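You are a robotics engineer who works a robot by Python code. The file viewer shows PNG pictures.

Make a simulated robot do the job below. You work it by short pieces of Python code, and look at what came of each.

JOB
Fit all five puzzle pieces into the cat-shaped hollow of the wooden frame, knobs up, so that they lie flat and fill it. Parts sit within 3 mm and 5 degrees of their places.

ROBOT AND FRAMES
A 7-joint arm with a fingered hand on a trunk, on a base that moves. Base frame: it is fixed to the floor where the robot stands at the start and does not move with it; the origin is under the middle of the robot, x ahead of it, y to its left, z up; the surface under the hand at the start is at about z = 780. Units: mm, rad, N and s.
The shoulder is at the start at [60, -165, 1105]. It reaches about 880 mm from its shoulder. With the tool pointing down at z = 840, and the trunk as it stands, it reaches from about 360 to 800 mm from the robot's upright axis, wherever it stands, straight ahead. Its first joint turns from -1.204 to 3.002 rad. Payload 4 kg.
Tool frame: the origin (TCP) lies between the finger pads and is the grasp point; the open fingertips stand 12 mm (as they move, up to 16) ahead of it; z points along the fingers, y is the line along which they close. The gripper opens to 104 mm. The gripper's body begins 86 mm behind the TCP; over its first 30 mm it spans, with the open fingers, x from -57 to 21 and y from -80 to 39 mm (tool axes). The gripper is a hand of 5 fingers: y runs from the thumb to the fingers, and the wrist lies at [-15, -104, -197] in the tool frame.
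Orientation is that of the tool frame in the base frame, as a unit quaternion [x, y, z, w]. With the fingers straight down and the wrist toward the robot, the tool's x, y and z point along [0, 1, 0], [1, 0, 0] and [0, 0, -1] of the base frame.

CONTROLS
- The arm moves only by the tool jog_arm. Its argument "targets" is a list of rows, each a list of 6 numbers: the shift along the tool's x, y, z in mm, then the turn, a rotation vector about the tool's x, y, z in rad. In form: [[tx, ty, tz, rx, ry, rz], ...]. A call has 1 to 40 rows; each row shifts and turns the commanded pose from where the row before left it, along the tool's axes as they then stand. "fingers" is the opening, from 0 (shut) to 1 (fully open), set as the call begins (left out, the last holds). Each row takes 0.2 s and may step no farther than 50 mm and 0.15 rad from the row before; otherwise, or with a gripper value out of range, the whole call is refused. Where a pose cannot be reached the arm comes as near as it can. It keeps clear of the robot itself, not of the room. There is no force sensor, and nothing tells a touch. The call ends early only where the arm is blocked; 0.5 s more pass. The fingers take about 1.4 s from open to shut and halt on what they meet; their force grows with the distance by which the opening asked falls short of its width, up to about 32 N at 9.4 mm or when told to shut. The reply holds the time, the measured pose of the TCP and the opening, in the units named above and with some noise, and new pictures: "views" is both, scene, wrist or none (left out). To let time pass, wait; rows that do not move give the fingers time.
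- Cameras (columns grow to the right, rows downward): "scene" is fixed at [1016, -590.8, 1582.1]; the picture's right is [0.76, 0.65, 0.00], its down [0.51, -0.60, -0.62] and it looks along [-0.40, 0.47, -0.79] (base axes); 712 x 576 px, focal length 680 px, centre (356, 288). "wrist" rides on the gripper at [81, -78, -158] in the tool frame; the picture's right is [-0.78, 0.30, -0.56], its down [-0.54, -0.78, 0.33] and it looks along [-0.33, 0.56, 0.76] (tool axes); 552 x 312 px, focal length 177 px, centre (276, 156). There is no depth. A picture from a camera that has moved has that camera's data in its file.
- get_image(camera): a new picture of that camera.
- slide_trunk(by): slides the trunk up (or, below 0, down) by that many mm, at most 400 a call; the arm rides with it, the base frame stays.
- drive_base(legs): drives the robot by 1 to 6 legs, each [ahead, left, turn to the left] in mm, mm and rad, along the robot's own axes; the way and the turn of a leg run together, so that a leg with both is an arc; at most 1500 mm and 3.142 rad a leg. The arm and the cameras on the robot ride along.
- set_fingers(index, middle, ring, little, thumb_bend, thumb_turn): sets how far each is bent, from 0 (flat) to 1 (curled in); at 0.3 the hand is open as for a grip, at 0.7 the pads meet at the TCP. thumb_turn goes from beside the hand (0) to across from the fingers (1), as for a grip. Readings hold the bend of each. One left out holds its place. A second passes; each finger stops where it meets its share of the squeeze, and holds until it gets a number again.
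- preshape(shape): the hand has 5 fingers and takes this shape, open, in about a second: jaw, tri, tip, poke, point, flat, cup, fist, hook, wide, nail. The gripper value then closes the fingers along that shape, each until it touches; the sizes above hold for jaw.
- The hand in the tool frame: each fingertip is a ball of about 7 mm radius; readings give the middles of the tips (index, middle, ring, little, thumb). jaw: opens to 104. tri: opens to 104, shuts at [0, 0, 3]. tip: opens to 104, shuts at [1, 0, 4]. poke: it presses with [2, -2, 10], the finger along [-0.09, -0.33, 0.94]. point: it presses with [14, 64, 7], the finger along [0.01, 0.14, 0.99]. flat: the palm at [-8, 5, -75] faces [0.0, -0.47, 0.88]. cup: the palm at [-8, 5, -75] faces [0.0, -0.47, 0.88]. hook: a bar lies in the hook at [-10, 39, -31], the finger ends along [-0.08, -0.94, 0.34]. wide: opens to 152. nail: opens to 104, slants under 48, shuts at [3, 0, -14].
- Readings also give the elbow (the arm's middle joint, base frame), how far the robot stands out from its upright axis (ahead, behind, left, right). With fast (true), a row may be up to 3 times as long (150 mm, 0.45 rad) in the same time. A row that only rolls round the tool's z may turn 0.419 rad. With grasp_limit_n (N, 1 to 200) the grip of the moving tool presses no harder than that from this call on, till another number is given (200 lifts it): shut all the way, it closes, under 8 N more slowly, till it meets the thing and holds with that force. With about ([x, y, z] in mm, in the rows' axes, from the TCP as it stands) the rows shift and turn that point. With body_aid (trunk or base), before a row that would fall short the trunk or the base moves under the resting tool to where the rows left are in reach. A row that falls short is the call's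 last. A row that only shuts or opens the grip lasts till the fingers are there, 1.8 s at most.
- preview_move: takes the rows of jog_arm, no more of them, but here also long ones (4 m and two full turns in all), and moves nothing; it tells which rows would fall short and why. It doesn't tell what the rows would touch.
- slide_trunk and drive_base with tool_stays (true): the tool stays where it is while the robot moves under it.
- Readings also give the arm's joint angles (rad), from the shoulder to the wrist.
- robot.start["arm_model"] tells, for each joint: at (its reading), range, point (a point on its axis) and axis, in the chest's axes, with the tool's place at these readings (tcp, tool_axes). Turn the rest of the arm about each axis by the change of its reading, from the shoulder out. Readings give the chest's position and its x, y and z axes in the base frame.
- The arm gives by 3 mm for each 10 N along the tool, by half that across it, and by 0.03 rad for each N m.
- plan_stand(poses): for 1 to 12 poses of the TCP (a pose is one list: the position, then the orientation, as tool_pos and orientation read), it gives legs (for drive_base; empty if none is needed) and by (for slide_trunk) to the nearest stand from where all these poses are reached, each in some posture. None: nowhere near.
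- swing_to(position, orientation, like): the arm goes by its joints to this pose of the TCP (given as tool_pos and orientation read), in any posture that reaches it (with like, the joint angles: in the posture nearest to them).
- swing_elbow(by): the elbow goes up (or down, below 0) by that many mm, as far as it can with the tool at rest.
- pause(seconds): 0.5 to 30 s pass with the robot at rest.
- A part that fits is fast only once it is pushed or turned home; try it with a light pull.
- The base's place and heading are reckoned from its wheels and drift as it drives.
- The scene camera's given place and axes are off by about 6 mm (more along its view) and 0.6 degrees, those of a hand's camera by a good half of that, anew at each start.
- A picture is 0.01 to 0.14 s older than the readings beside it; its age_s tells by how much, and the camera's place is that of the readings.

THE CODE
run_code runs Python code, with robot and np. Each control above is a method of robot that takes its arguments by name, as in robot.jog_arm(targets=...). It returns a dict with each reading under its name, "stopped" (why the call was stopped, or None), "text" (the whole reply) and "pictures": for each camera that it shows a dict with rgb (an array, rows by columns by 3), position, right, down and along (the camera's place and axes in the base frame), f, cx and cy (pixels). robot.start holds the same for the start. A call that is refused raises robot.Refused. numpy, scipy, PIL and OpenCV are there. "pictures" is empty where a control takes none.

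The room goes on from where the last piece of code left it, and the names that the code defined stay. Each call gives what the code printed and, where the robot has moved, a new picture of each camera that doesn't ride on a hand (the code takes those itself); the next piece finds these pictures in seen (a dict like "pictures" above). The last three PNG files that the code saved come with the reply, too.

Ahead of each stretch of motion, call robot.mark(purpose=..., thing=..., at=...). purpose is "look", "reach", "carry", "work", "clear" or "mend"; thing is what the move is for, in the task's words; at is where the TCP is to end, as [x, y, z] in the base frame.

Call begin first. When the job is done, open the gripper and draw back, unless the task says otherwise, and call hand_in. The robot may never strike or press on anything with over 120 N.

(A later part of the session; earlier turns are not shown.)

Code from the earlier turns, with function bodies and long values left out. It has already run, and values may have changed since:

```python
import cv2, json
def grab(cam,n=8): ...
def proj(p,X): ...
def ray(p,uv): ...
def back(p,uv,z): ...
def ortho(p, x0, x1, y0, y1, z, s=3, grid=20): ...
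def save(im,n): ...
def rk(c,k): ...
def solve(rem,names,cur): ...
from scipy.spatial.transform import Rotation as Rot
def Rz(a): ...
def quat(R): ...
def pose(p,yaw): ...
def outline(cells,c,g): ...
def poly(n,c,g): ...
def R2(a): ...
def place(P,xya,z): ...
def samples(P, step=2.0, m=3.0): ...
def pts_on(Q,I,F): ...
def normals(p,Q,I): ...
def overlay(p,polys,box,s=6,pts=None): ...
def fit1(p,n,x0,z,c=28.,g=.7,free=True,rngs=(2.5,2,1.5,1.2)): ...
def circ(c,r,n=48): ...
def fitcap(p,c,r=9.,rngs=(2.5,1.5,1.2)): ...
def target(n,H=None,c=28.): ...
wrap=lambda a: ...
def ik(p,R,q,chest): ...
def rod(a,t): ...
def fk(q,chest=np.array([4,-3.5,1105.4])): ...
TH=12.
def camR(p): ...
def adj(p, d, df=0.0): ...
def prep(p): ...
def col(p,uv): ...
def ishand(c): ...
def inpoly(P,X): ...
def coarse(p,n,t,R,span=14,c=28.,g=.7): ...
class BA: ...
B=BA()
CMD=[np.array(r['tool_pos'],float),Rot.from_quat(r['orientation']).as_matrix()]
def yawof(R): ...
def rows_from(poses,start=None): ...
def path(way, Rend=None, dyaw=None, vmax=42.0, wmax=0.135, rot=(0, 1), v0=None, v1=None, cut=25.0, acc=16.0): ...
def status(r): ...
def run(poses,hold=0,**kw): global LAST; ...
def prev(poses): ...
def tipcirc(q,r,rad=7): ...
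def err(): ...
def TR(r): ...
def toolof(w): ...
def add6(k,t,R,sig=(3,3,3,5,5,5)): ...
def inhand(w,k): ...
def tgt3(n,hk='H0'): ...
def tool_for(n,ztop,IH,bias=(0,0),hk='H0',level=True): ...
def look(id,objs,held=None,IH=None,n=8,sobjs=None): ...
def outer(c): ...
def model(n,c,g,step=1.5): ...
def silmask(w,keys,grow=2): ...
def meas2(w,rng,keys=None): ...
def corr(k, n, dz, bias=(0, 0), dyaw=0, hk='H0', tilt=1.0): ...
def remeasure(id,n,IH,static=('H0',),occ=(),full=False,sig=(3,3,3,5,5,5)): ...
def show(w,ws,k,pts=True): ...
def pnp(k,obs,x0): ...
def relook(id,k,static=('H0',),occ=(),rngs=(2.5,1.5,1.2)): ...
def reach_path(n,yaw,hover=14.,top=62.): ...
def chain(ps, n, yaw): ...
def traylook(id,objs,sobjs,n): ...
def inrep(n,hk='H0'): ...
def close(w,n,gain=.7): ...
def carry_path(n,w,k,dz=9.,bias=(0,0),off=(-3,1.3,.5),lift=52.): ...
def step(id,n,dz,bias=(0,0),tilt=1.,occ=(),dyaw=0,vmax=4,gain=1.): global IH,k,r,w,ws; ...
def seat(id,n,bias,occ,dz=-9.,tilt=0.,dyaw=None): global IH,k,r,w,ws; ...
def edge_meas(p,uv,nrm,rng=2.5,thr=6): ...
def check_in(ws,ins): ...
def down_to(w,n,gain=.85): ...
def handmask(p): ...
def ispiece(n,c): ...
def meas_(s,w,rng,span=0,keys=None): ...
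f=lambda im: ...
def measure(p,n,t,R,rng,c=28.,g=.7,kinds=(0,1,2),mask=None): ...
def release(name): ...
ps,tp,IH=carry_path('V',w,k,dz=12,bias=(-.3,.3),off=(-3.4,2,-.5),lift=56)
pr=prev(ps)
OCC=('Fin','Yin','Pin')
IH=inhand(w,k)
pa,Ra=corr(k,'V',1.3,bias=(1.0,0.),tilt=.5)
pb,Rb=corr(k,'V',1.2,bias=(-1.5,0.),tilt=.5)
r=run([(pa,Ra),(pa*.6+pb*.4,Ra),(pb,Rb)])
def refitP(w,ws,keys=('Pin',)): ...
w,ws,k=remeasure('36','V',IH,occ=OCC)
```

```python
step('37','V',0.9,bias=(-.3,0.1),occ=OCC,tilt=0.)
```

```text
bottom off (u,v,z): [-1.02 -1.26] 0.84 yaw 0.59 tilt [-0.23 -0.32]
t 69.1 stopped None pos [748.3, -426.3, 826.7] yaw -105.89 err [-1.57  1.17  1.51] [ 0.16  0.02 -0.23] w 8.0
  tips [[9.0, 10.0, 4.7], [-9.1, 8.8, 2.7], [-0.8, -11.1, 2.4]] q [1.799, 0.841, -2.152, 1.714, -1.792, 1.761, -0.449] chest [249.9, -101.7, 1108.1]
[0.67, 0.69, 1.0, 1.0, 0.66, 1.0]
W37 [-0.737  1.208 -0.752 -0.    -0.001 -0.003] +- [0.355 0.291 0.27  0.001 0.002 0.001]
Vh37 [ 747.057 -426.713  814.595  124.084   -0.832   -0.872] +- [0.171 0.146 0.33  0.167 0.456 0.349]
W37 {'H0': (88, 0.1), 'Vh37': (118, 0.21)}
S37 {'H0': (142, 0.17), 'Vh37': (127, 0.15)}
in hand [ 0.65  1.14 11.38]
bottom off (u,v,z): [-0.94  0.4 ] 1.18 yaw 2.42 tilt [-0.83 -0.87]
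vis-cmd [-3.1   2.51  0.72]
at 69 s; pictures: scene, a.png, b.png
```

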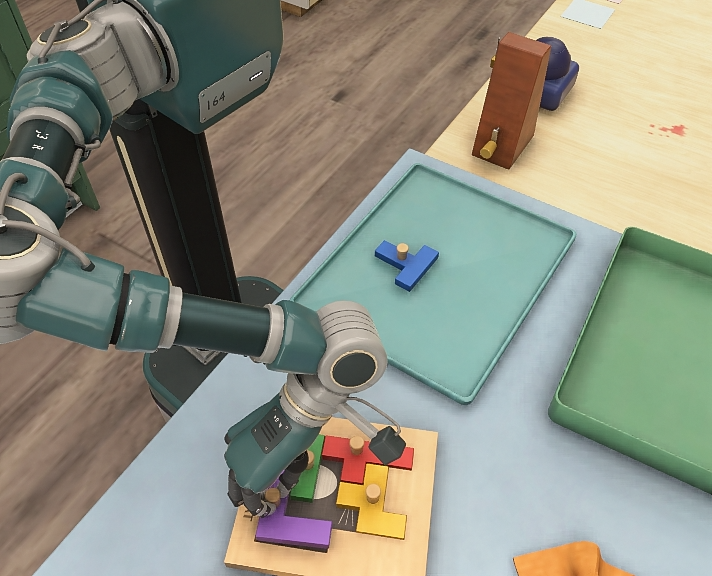

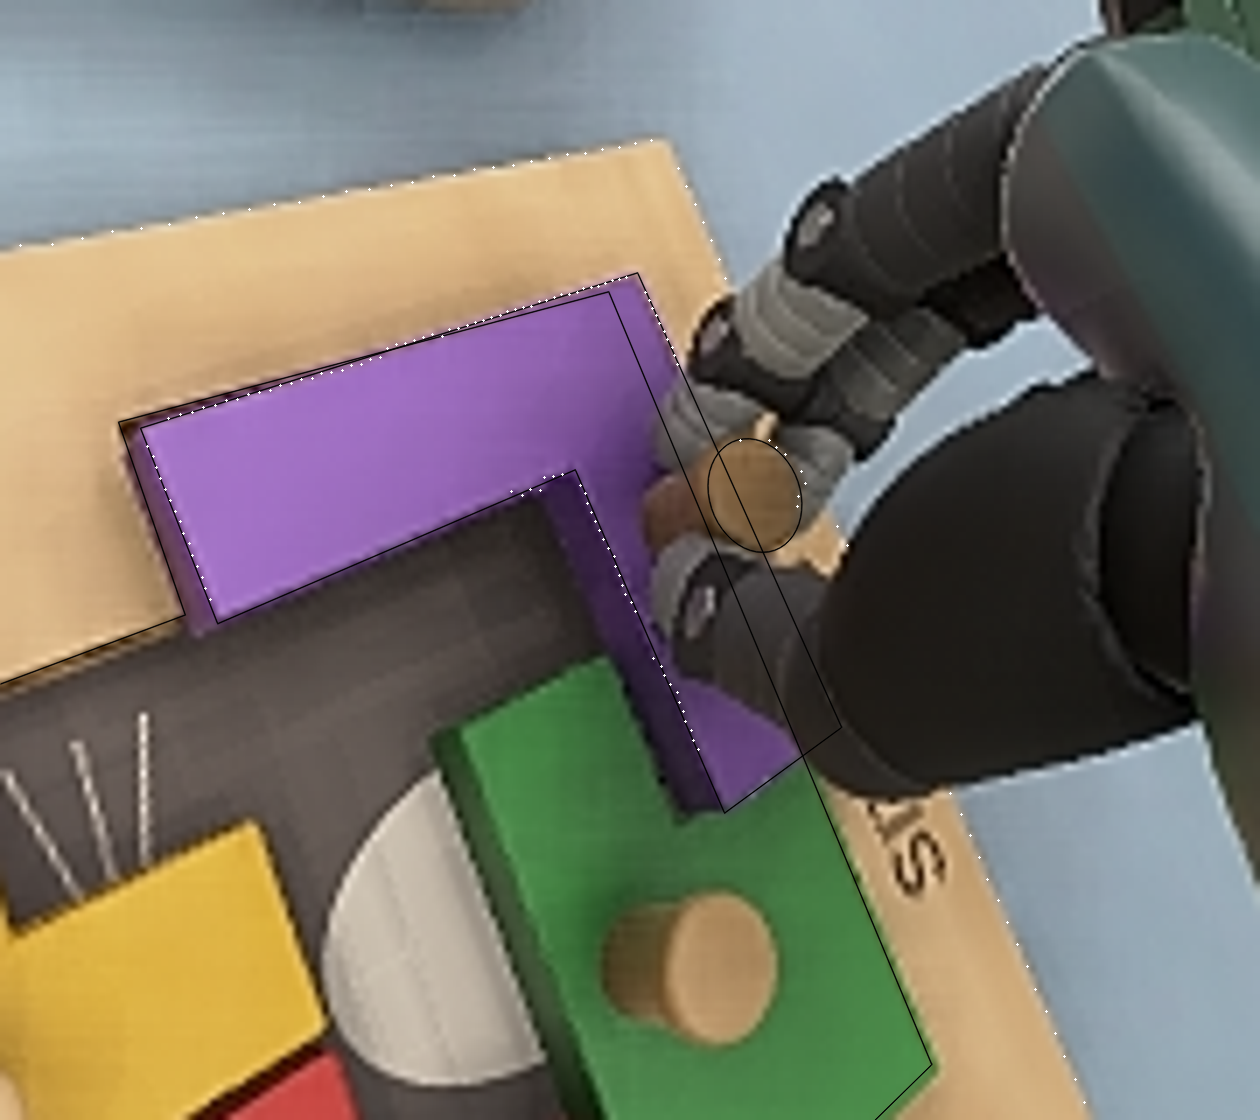

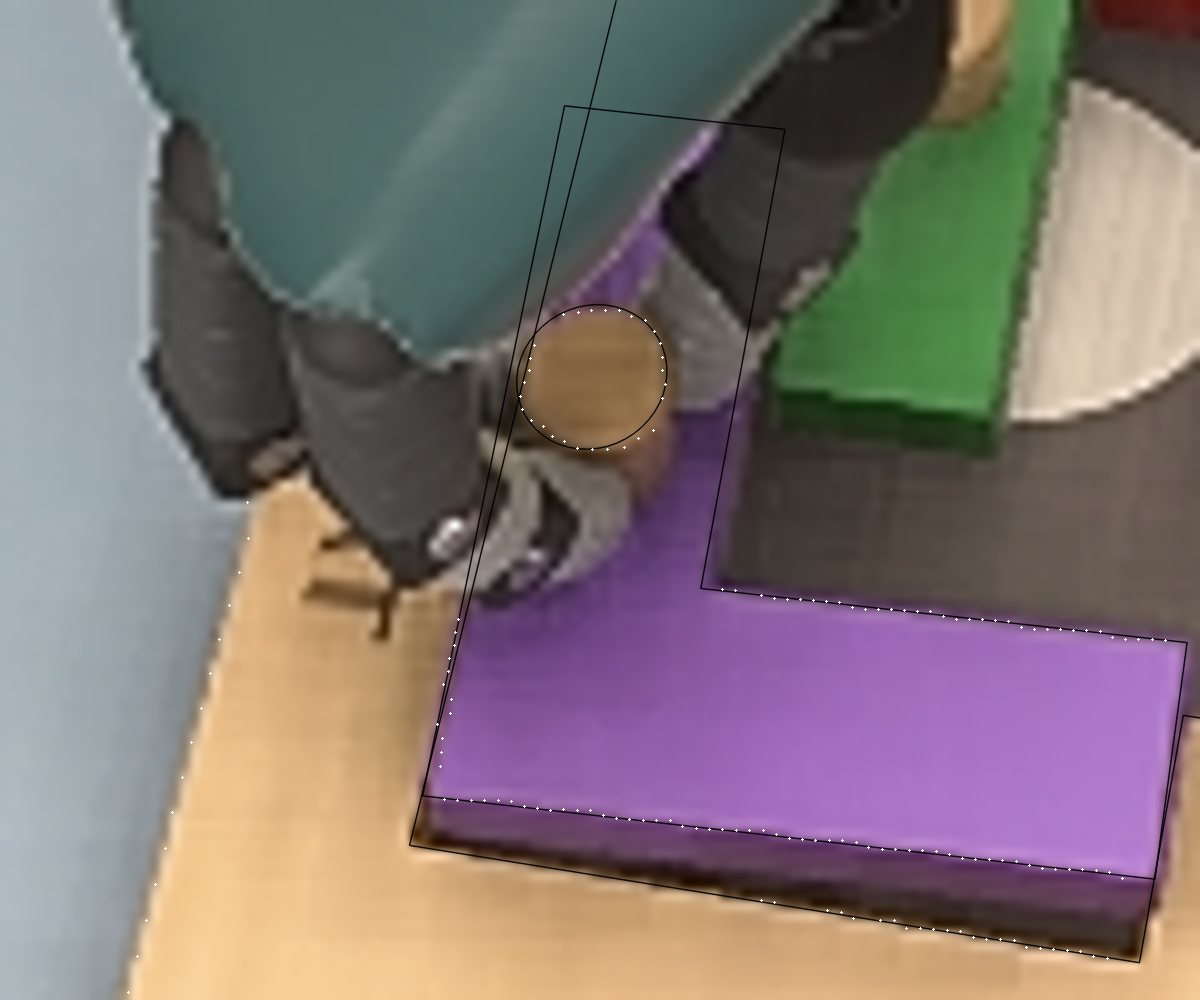

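```python
step('38','V',1.4,bias=(.15,0.),occ=OCC,tilt=.6)
refitP(w,ws)
```

```text
bottom off (u,v,z): [-0.94  0.4 ] 1.18 yaw 2.42 tilt [-0.83 -0.87]
t 69.8 stopped None pos [747.6, -428.8, 826.3] yaw -108.30 err [-2.67  0.13  0.92] [ 0.32  0.17 -0.25] w 8.4
  tips [[9.0, 10.0, 4.7], [-9.1, 8.8, 2.7], [-1.4, -12.6, 2.1]] q [1.791, 0.838, -2.142, 1.682, -1.761, 1.77, -0.44] chest [249.9, -101.5, 1108.1]
[0.68, 0.69, 1.0, 1.0, 0.66, 1.0]
W38 [ 0.23   1.291 -1.282 -0.002 -0.001  0.001] +- [0.325 0.27  0.257 0.001 0.002 0.001]
Vh38 [ 748.45  -427.056  814.439  124.33     2.243   -1.051] +- [0.159 0.134 0.317 0.148 0.424 0.339]
W38 {'H0': (102, 0.1), 'Vh38': (146, 0.19)}
S38 {'H0': (132, 0.17), 'Vh38': (128, 0.16)}
in hand [ 0.82  0.35 11.35]
bottom off (u,v,z): [-0.45  1.78] 1.03 yaw 2.67 tilt [ 2.24 -1.05]
vis-cmd [-2.35  2.8   0.39]
P off (u,v) [-0.73  0.32] yaw 0.09
at 70 s; pictures: scene, a.png, b.png
```

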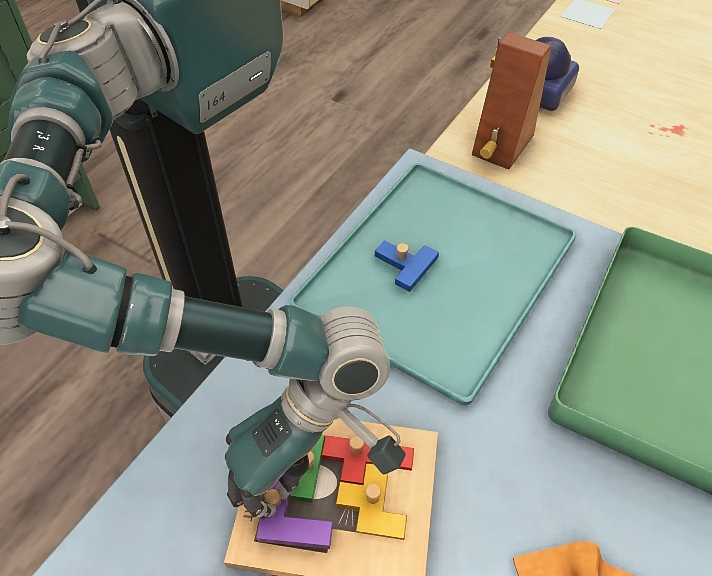

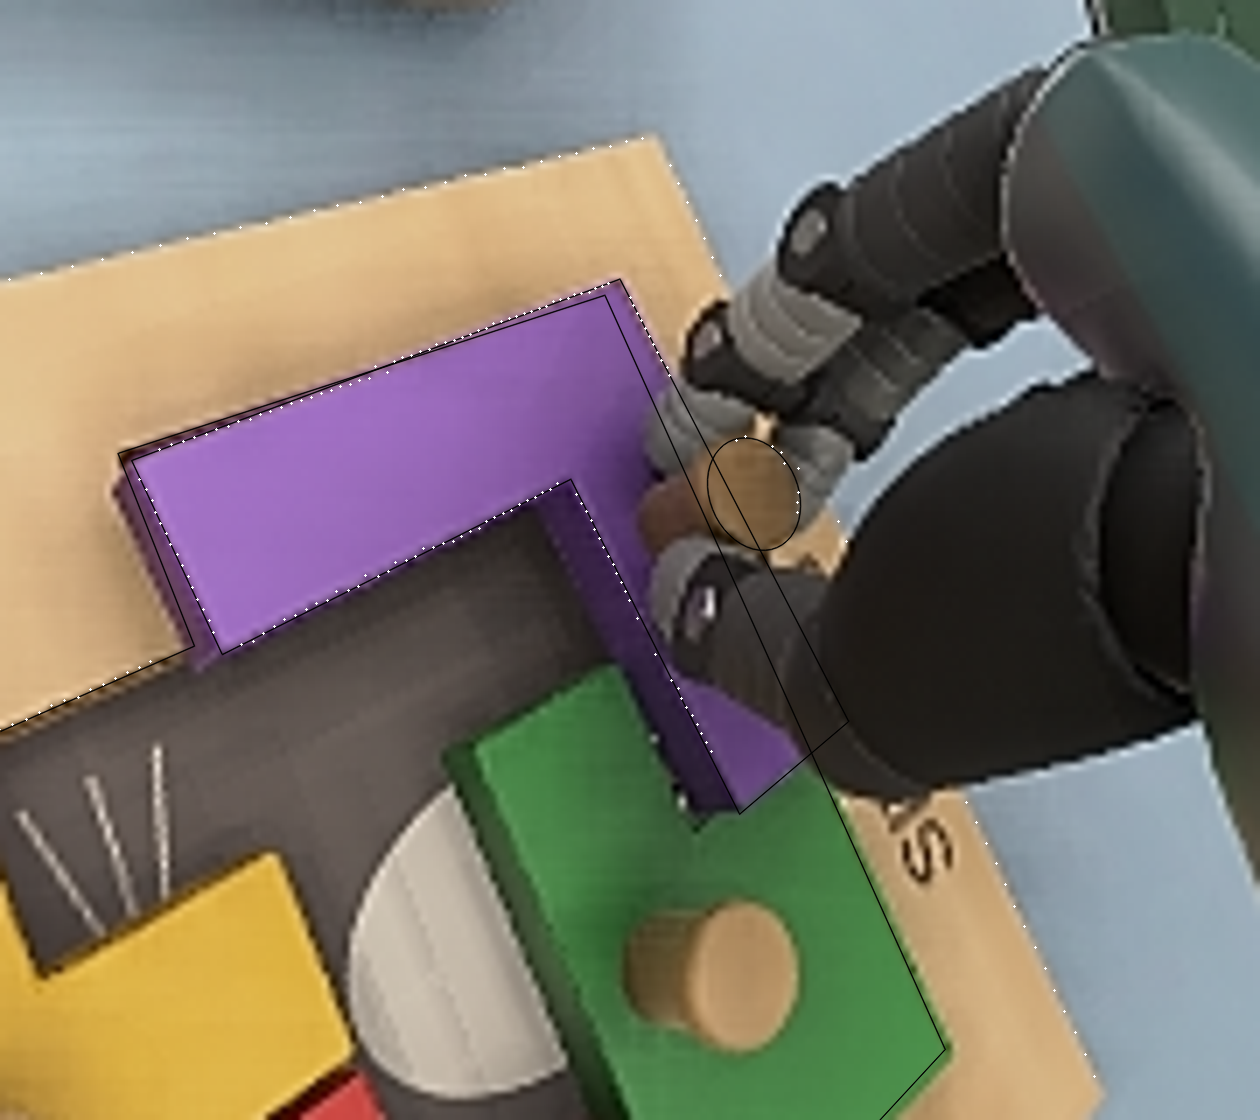

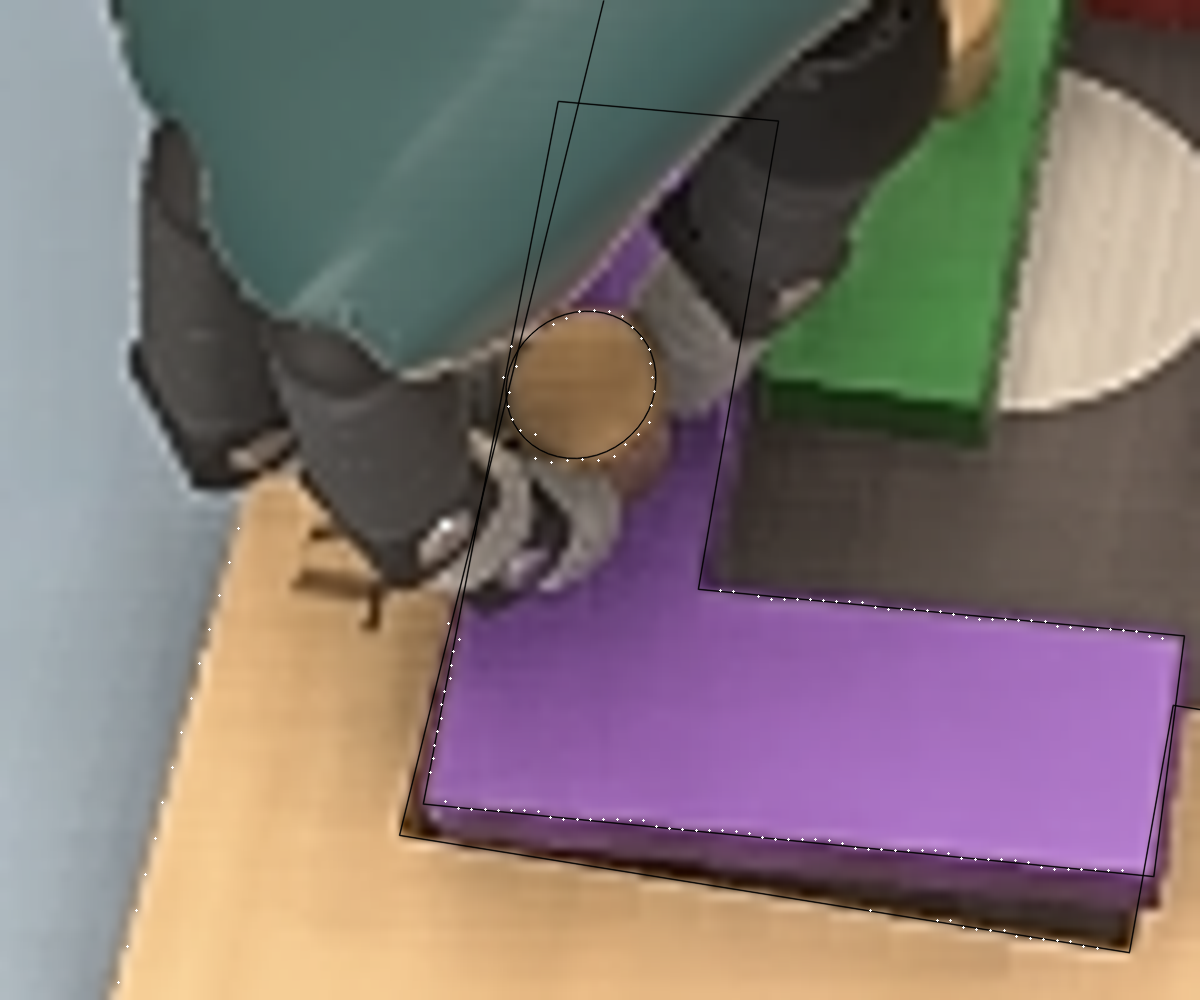

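```python
VW={w_['id']:w_ for w_ in B.views}
def f(im):
    o=cv2.resize(im[150:215,250:302].astype(np.float32),None,fx=8,fy=8,interpolation=cv2.INTER_CUBIC)*1.5
    o[::80]=[255,255,0]; o[:,::80]=[255,255,0]; return o
ims=[f(VW[i]['p']['rgb']) for i in ('W34','W35','W36','W37','W38','W12')]
save(np.vstack([np.hstack(ims[:3]),np.hstack(ims[3:])]),'c.png')
for i in ('34','35','36','37','38'):
    ih=inhand(VW['W'+i],'Vh'+i); Rr=ih[1]@(inhand(VW['W34'],'Vh34')[1]).T; print(i,ih[0].round(2),np.degrees(Rot.from_matrix(Rr).as_rotvec()).round(2))
    t,R=B.obj('Vh'+i); Q=poly('V',B.v['c'][0],.64); Xb=np.c_[Q,np.full(len(Q),-TH)]@R.T+t; T=tgt3('V')
    print(np.c_[(Xb[:,:2]-place(Q,T,0)[:,:2])@R2(B.v['H0'][2]),Xb[:,2]-B.v['zH'][0]].round(1).tolist())
print((poly('V',28,0)@R2(180).T).round(0).tolist())
```

```text
34 [ 0.65  1.02 11.53] [0. 0. 0.]
[[0.7, 2.7, 12.1], [0.7, 3.1, 13.0], [-0.2, 3.1, 11.5], [-0.1, 3.9, 13.5], [-0.5, 3.9, 12.8], [-0.6, 2.7, 9.8]]
35 [ 0.74  1.11 11.42] [ 0.2  -0.57  0.02]
[[1.1, -0.7, 3.2], [1.1, -0.6, 3.4], [1.1, -0.6, 3.8], [1.1, -0.5, 4.3], [1.0, -0.5, 4.5], [1.0, -0.7, 3.7]]
36 [ 0.73  1.01 11.22] [-0.04 -0.01 -0.37]
[[-1.7, -0.8, 1.3], [-1.7, -1.1, 1.1], [-1.2, -1.1, 1.0], [-1.2, -1.7, 0.6], [-0.9, -1.7, 0.5], [-0.9, -0.8, 1.1]]
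37 [ 0.65  1.14 11.38] [-0.49  0.88 -2.82]
[[-3.9, 2.1, 2.3], [-3.9, 1.0, 1.8], [-1.5, 1.0, 1.5], [-1.5, -1.3, 0.4], [-0.3, -1.3, 0.3], [-0.4, 2.2, 2.0]]
38 [ 0.82  0.35 11.35] [ 2.    0.99 -5.62]
[[-3.7, 3.6, 2.7], [-3.7, 2.3, 3.3], [-1.1, 2.4, 1.2], [-1.0, -0.2, 2.4], [0.2, -0.1, 1.4], [0.1, 3.7, -0.4]]
[[42.0, 70.0], [14.0, 70.0], [14.0, 14.0], [-42.0, 14.0], [-42.0, -14.0], [42.0, -14.0]]
at 70 s; pictures: c.png
```

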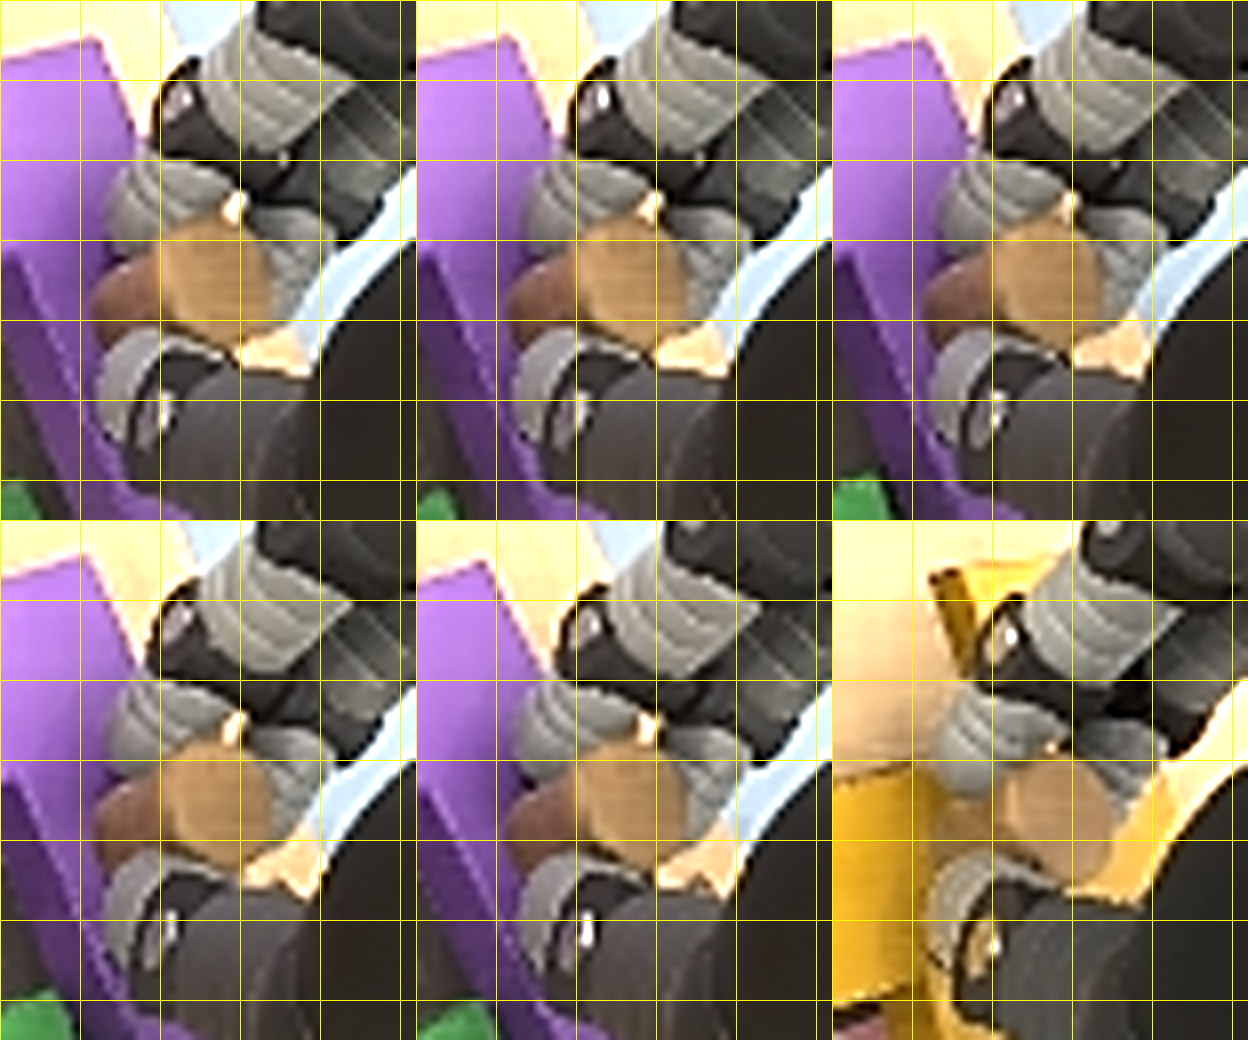

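```python
def corners(k,n):
    t,R=B.obj(k); Q=poly(n,B.v['c'][0],.64); Xb=np.c_[Q,np.full(len(Q),-TH)]@R.T+t; T=tgt3(n)
    print('corners',np.c_[(Xb[:,:2]-place(Q,T,0)[:,:2])@R2(B.v['H0'][2]),Xb[:,2]-B.v['zH'][0]].round(1).tolist())
def drift(IH):
    ih=inhand(w,k); print('drift',(ih[0]-IH[0]).round(2),np.degrees(Rot.from_matrix(ih[1]@IH[1].T).as_rotvec()).round(2))
step('39','V',1.2,bias=(-.2,0.),occ=OCC,tilt=1.); drift(IH); corners(k,'V')
```

```text
bottom off (u,v,z): [-0.45  1.78] 1.03 yaw 2.67 tilt [ 2.24 -1.05]
t 70.6 stopped None pos [747.0, -428.1, 826.0] yaw -110.74 err [-2.24  1.17  0.41] [ 0.23 -0.04 -0.04] w 8.5
  tips [[9.0, 10.0, 4.7], [-9.1, 7.7, 3.7], [-1.5, -11.0, 1.3]] q [1.778, 0.806, -2.145, 1.651, -1.742, 1.808, -0.405] chest [249.8, -101.5, 1108.1]
[0.68, 0.69, 1.0, 1.0, 0.66, 1.0]
W39 [ 0.176  1.877 -0.39  -0.002 -0.    -0.001] +- [0.326 0.265 0.252 0.001 0.001 0.001]
Vh39 [ 746.354 -428.415  814.832  120.828    0.233    0.232] +- [0.15  0.137 0.319 0.167 0.442 0.322]
W39 {'H0': (105, 0.09), 'Vh39': (114, 0.14)}
S39 {'H0': (119, 0.17), 'Vh39': (129, 0.16)}
in hand [ 0.84  0.51 10.89]
bottom off (u,v,z): [-0.18 -1.17] 1.41 yaw -0.83 tilt [0.23 0.23]
vis-cmd [-3.15  2.38  0.06]
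drift [ 0.02  0.17 -0.47] [ 0.14 -0.52  0.9 ]
corners [[0.8, -1.8, 1.1], [0.8, -1.4, 1.2], [0.0, -1.4, 1.3], [0.0, -0.6, 1.6], [-0.4, -0.6, 1.7], [-0.4, -1.8, 1.2]]
at 71 s; pictures: scene, a.png, b.png
```

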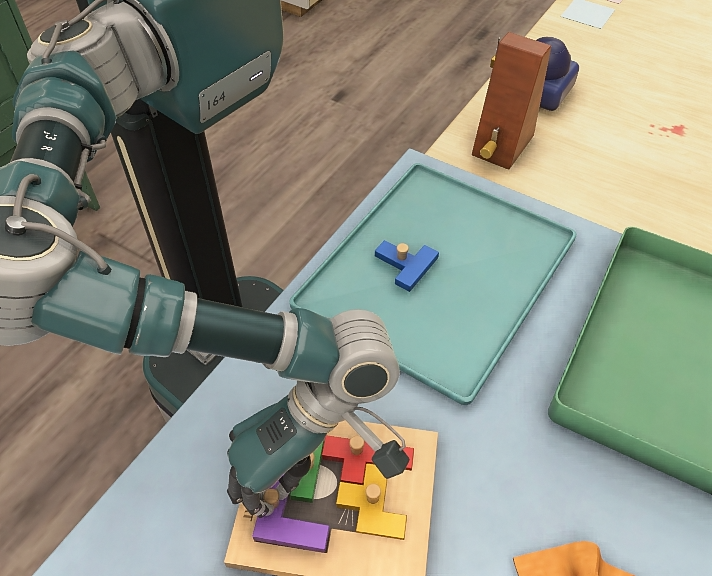

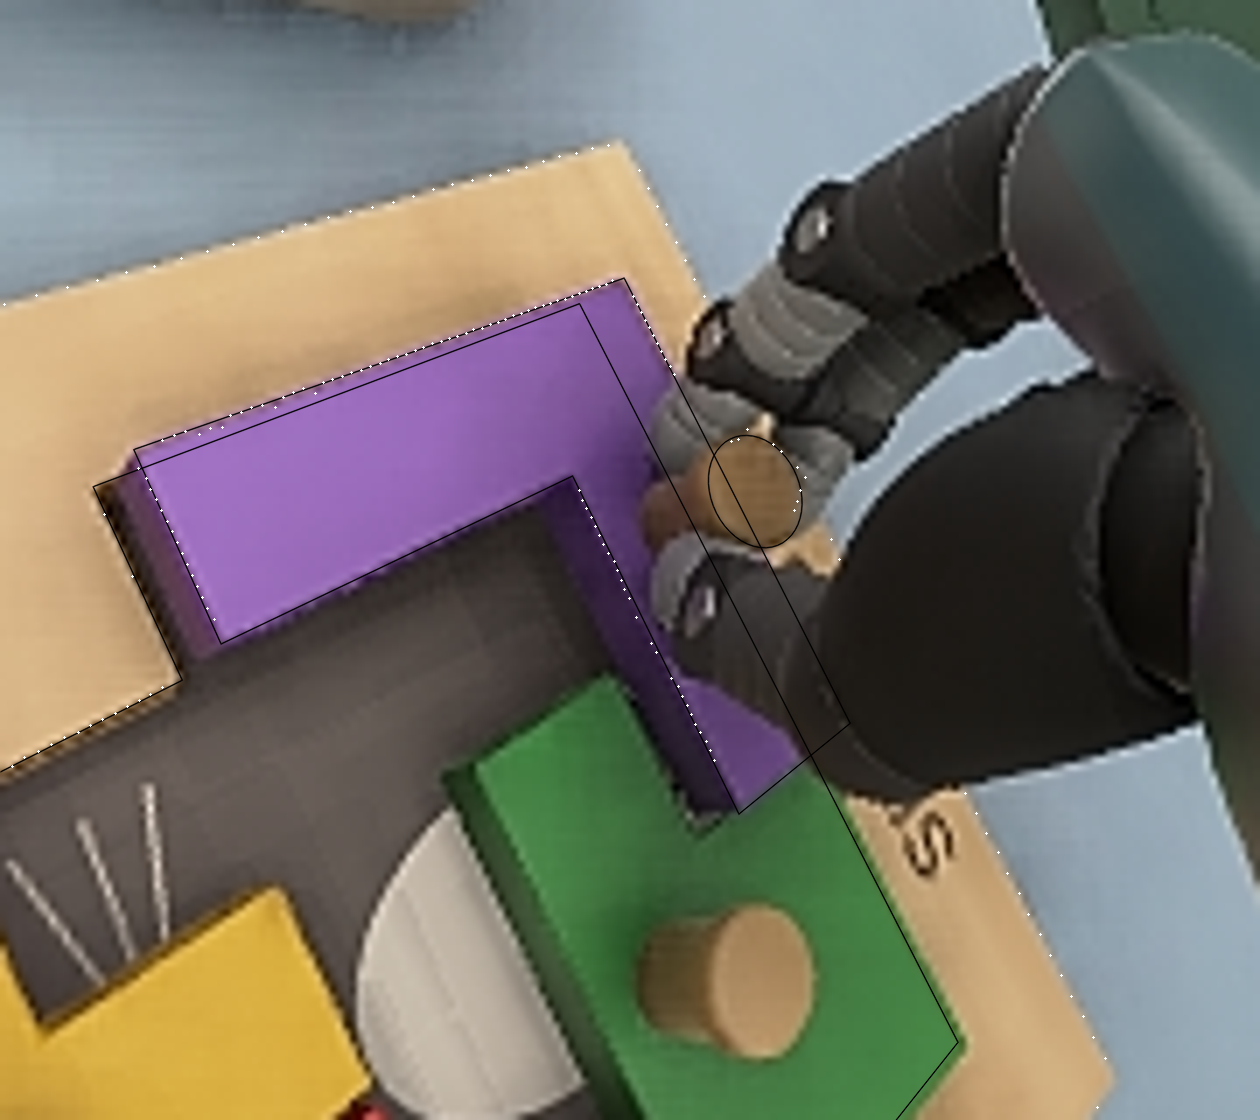

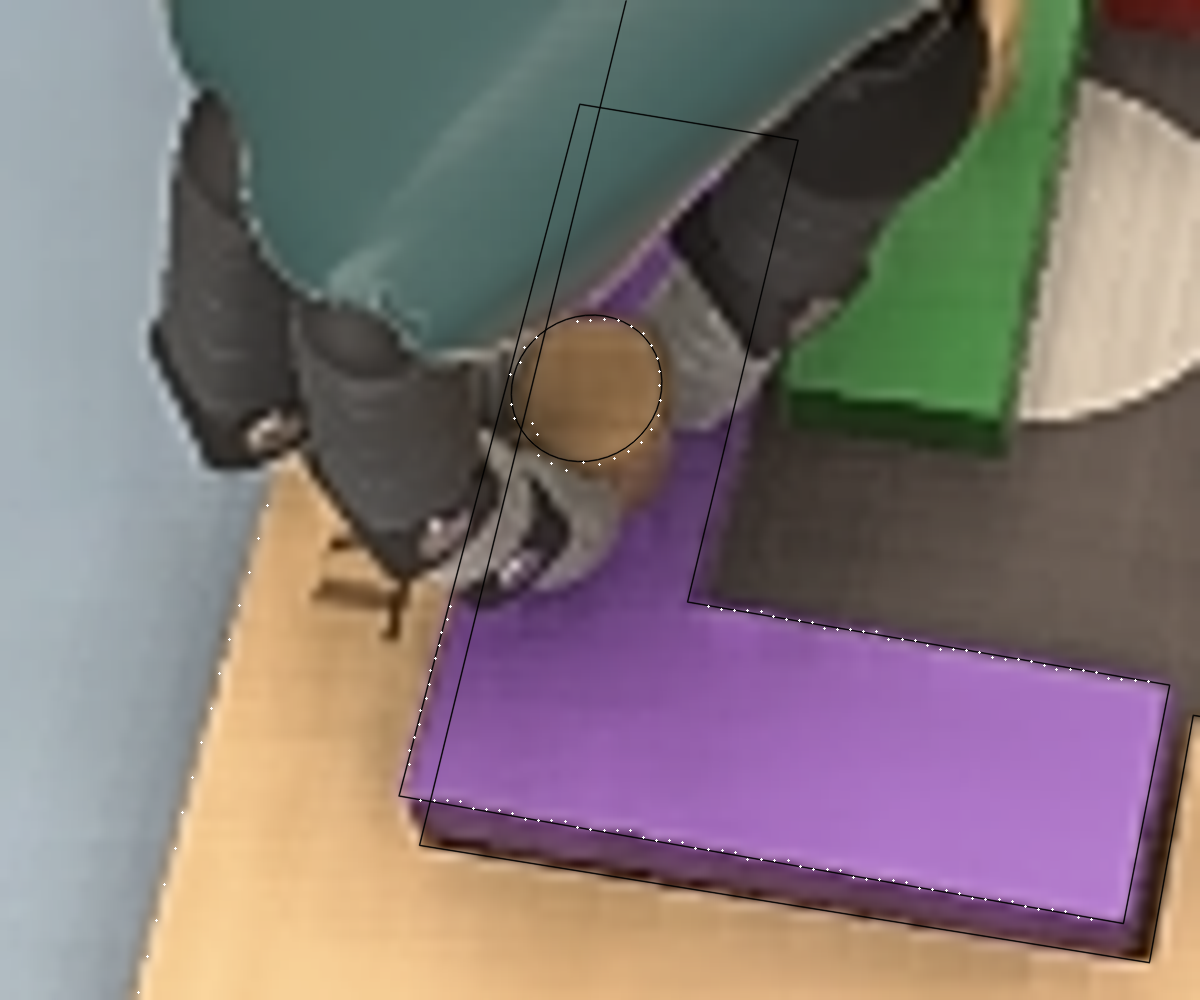

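```python
step('40','V',1.0,bias=(-.3,-.3),occ=OCC,tilt=0.,dyaw=-.15); drift(IH); corners(k,'V')
```

```text
bottom off (u,v,z): [-0.18 -1.17] 1.41 yaw -0.83 tilt [0.23 0.23]
t 71.0 stopped None pos [748.2, -428.6, 825.9] yaw -110.16 err [-1.72  0.07  0.72] [ 0.35 -0.03 -0.14] w 8.6
  tips [[7.8, 10.7, 4.6], [-8.9, 8.3, 3.9], [-1.5, -11.0, 1.3]] q [1.78, 0.806, -2.145, 1.651, -1.745, 1.806, -0.414] chest [249.8, -101.5, 1108.1]
[0.68, 0.69, 1.0, 1.0, 0.66, 1.0]
W40 [ 0.801  1.459 -0.316 -0.003  0.001  0.002] +- [0.328 0.267 0.263 0.001 0.001 0.001]
Vh40 [ 746.735 -428.343  814.889  120.944   -0.294    0.294] +- [0.161 0.141 0.315 0.169 0.444 0.314]
W40 {'H0': (104, 0.1), 'Vh40': (115, 0.13)}
S40 {'H0': (118, 0.16), 'Vh40': (129, 0.18)}
in hand [ 0.64  0.54 11.11]
bottom off (u,v,z): [ 0.05 -0.88] 1.47 yaw -0.72 tilt [-0.29  0.29]
vis-cmd [-3.26  1.82  0.75]
drift [-0.2   0.02  0.23] [-0.53  0.13  0.29]
corners [[0.9, -1.4, 1.1], [0.9, -1.1, 1.0], [0.2, -1.1, 1.4], [0.2, -0.4, 1.3], [-0.1, -0.4, 1.5], [-0.1, -1.4, 1.6]]
at 71 s; pictures: scene, a.png, b.png
```

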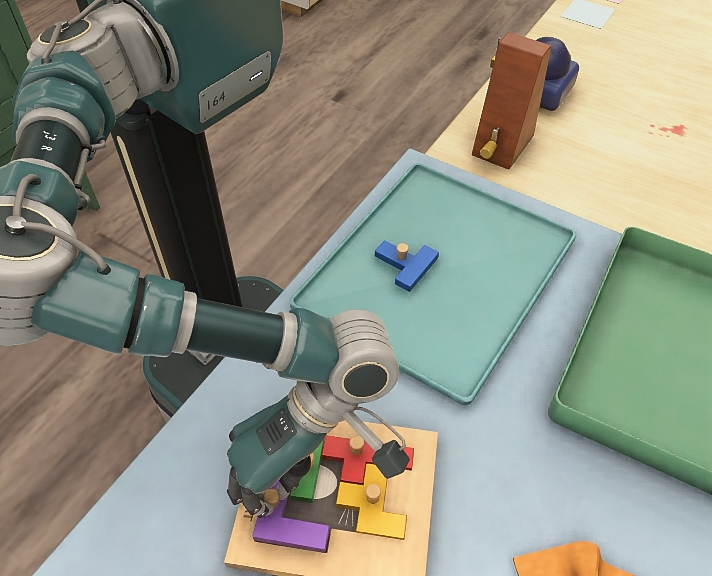

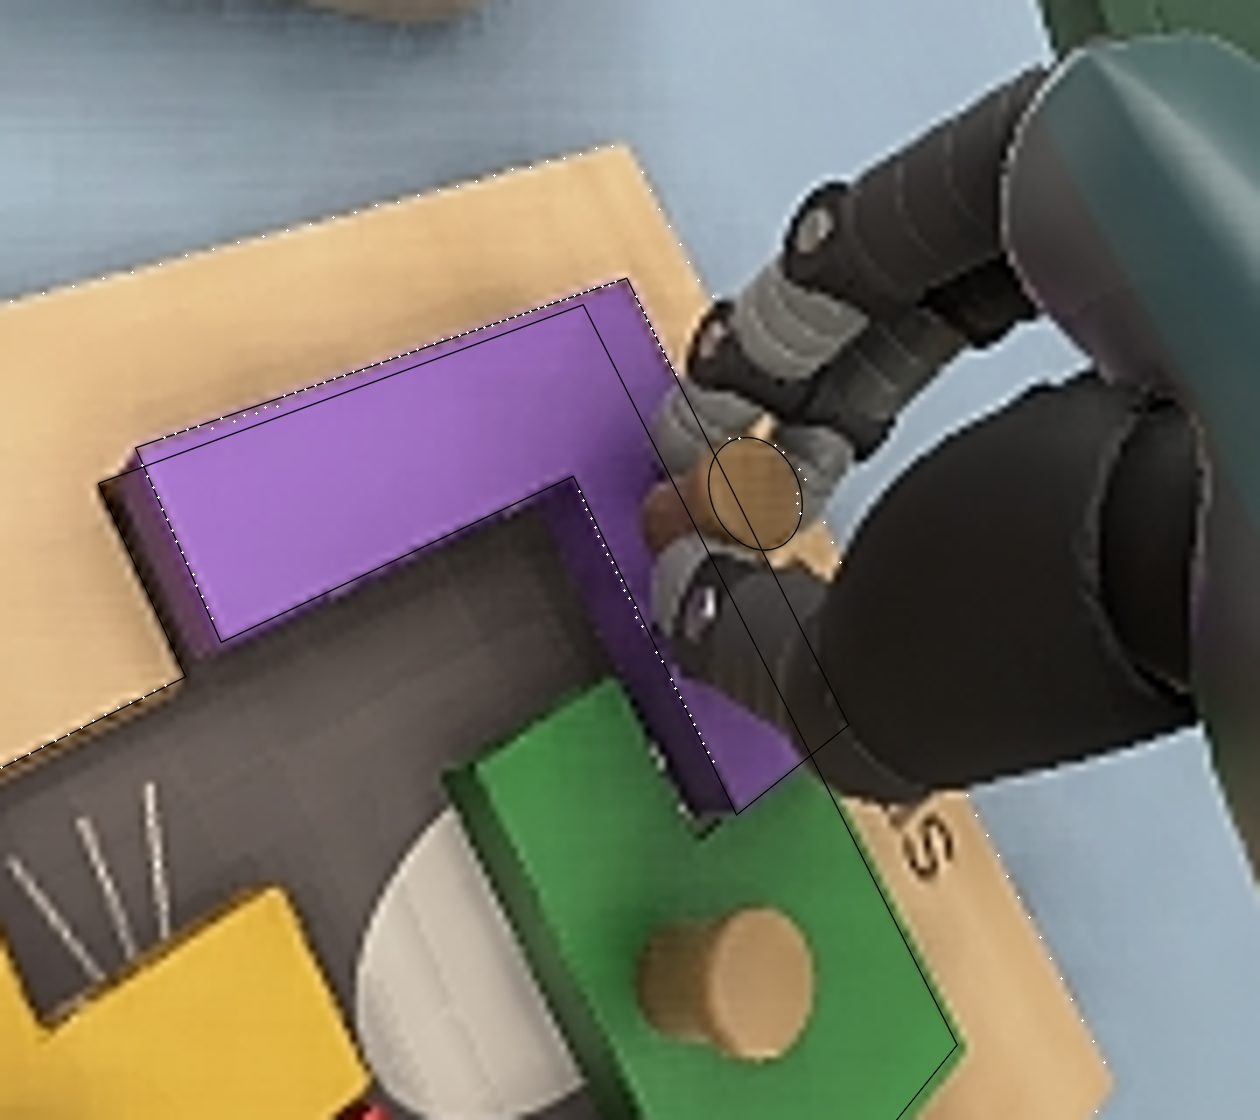

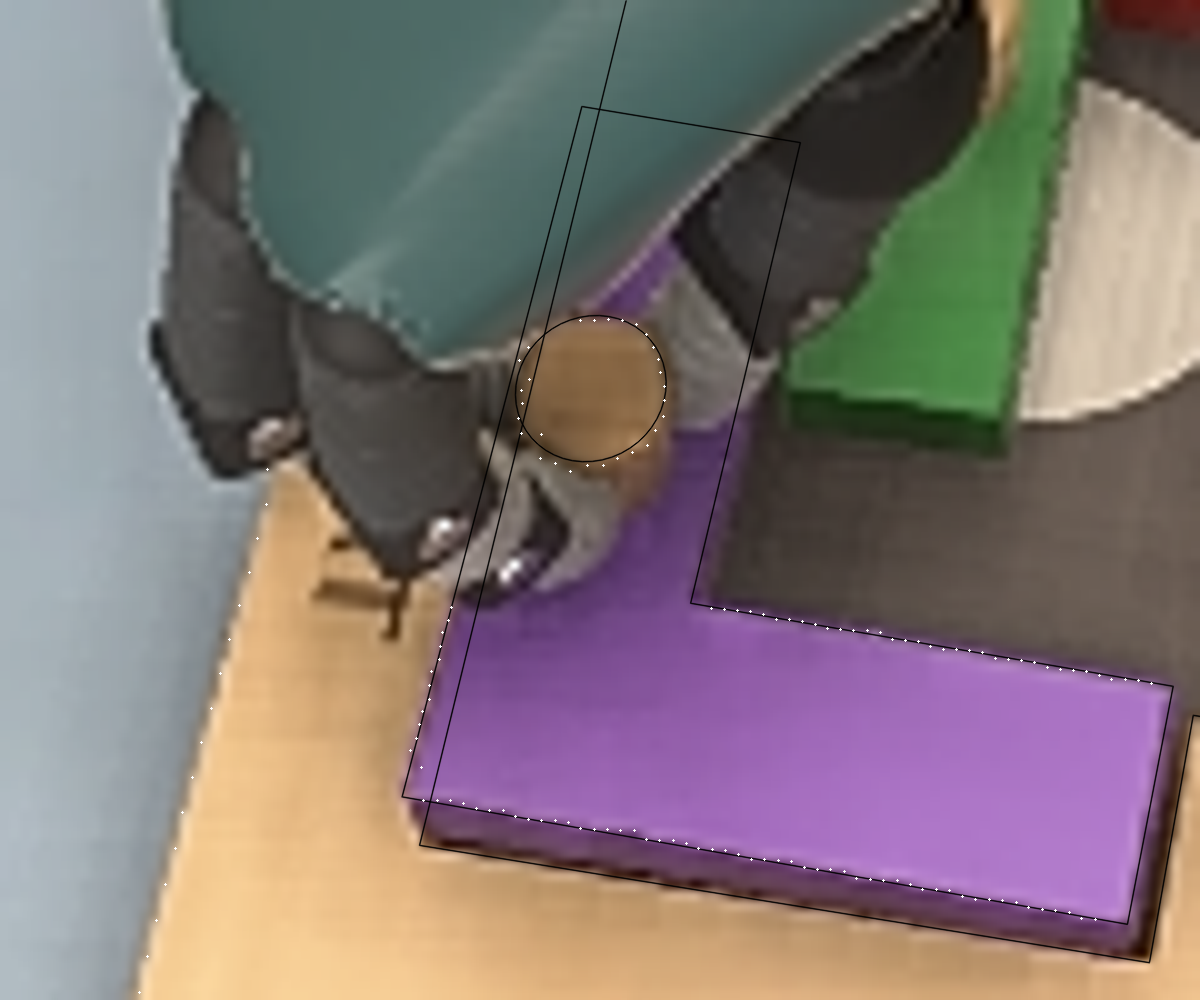

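```python
step('41','V',2.9,bias=(-.25,-.15),occ=OCC,tilt=0.,dyaw=-.2); drift(IH); corners(k,'V')
```

```text
bottom off (u,v,z): [ 0.05 -0.88] 1.47 yaw -0.72 tilt [-0.29  0.29]
t 71.6 stopped None pos [748.1, -427.2, 827.4] yaw -109.81 err [-2.29  0.8   0.79] [ 0.26  0.11 -0.32] w 8.6
  tips [[7.8, 10.7, 4.6], [-9.3, 8.0, 3.9], [-0.7, -12.3, 2.5]] q [1.784, 0.806, -2.145, 1.656, -1.747, 1.806, -0.419] chest [249.8, -101.5, 1108.1]
[0.68, 0.69, 1.0, 1.0, 0.66, 1.0]
W41 [-0.481  1.926 -0.778 -0.003 -0.    -0.001] +- [0.353 0.279 0.274 0.001 0.002 0.001]
Vh41 [ 747.246 -427.145  815.892  120.184   -0.099    0.726] +- [0.163 0.137 0.313 0.164 0.432 0.322]
W41 {'H0': (89, 0.1), 'Vh41': (117, 0.13)}
S41 {'H0': (117, 0.16), 'Vh41': (126, 0.16)}
in hand [ 0.69  0.2  10.73]
bottom off (u,v,z): [-0.78  0.13] 2.47 yaw -1.48 tilt [-0.1   0.73]
vis-cmd [-3.38  2.   -0.03]
drift [ 0.05 -0.33 -0.39] [-0.06 -0.44  1.38]
corners [[1.0, -1.0, 1.5], [1.0, -0.3, 1.6], [-0.4, -0.2, 2.2], [-0.4, 1.2, 2.5], [-1.1, 1.2, 2.8], [-1.1, -0.9, 2.4]]
at 72 s; pictures: scene, a.png, b.png
```

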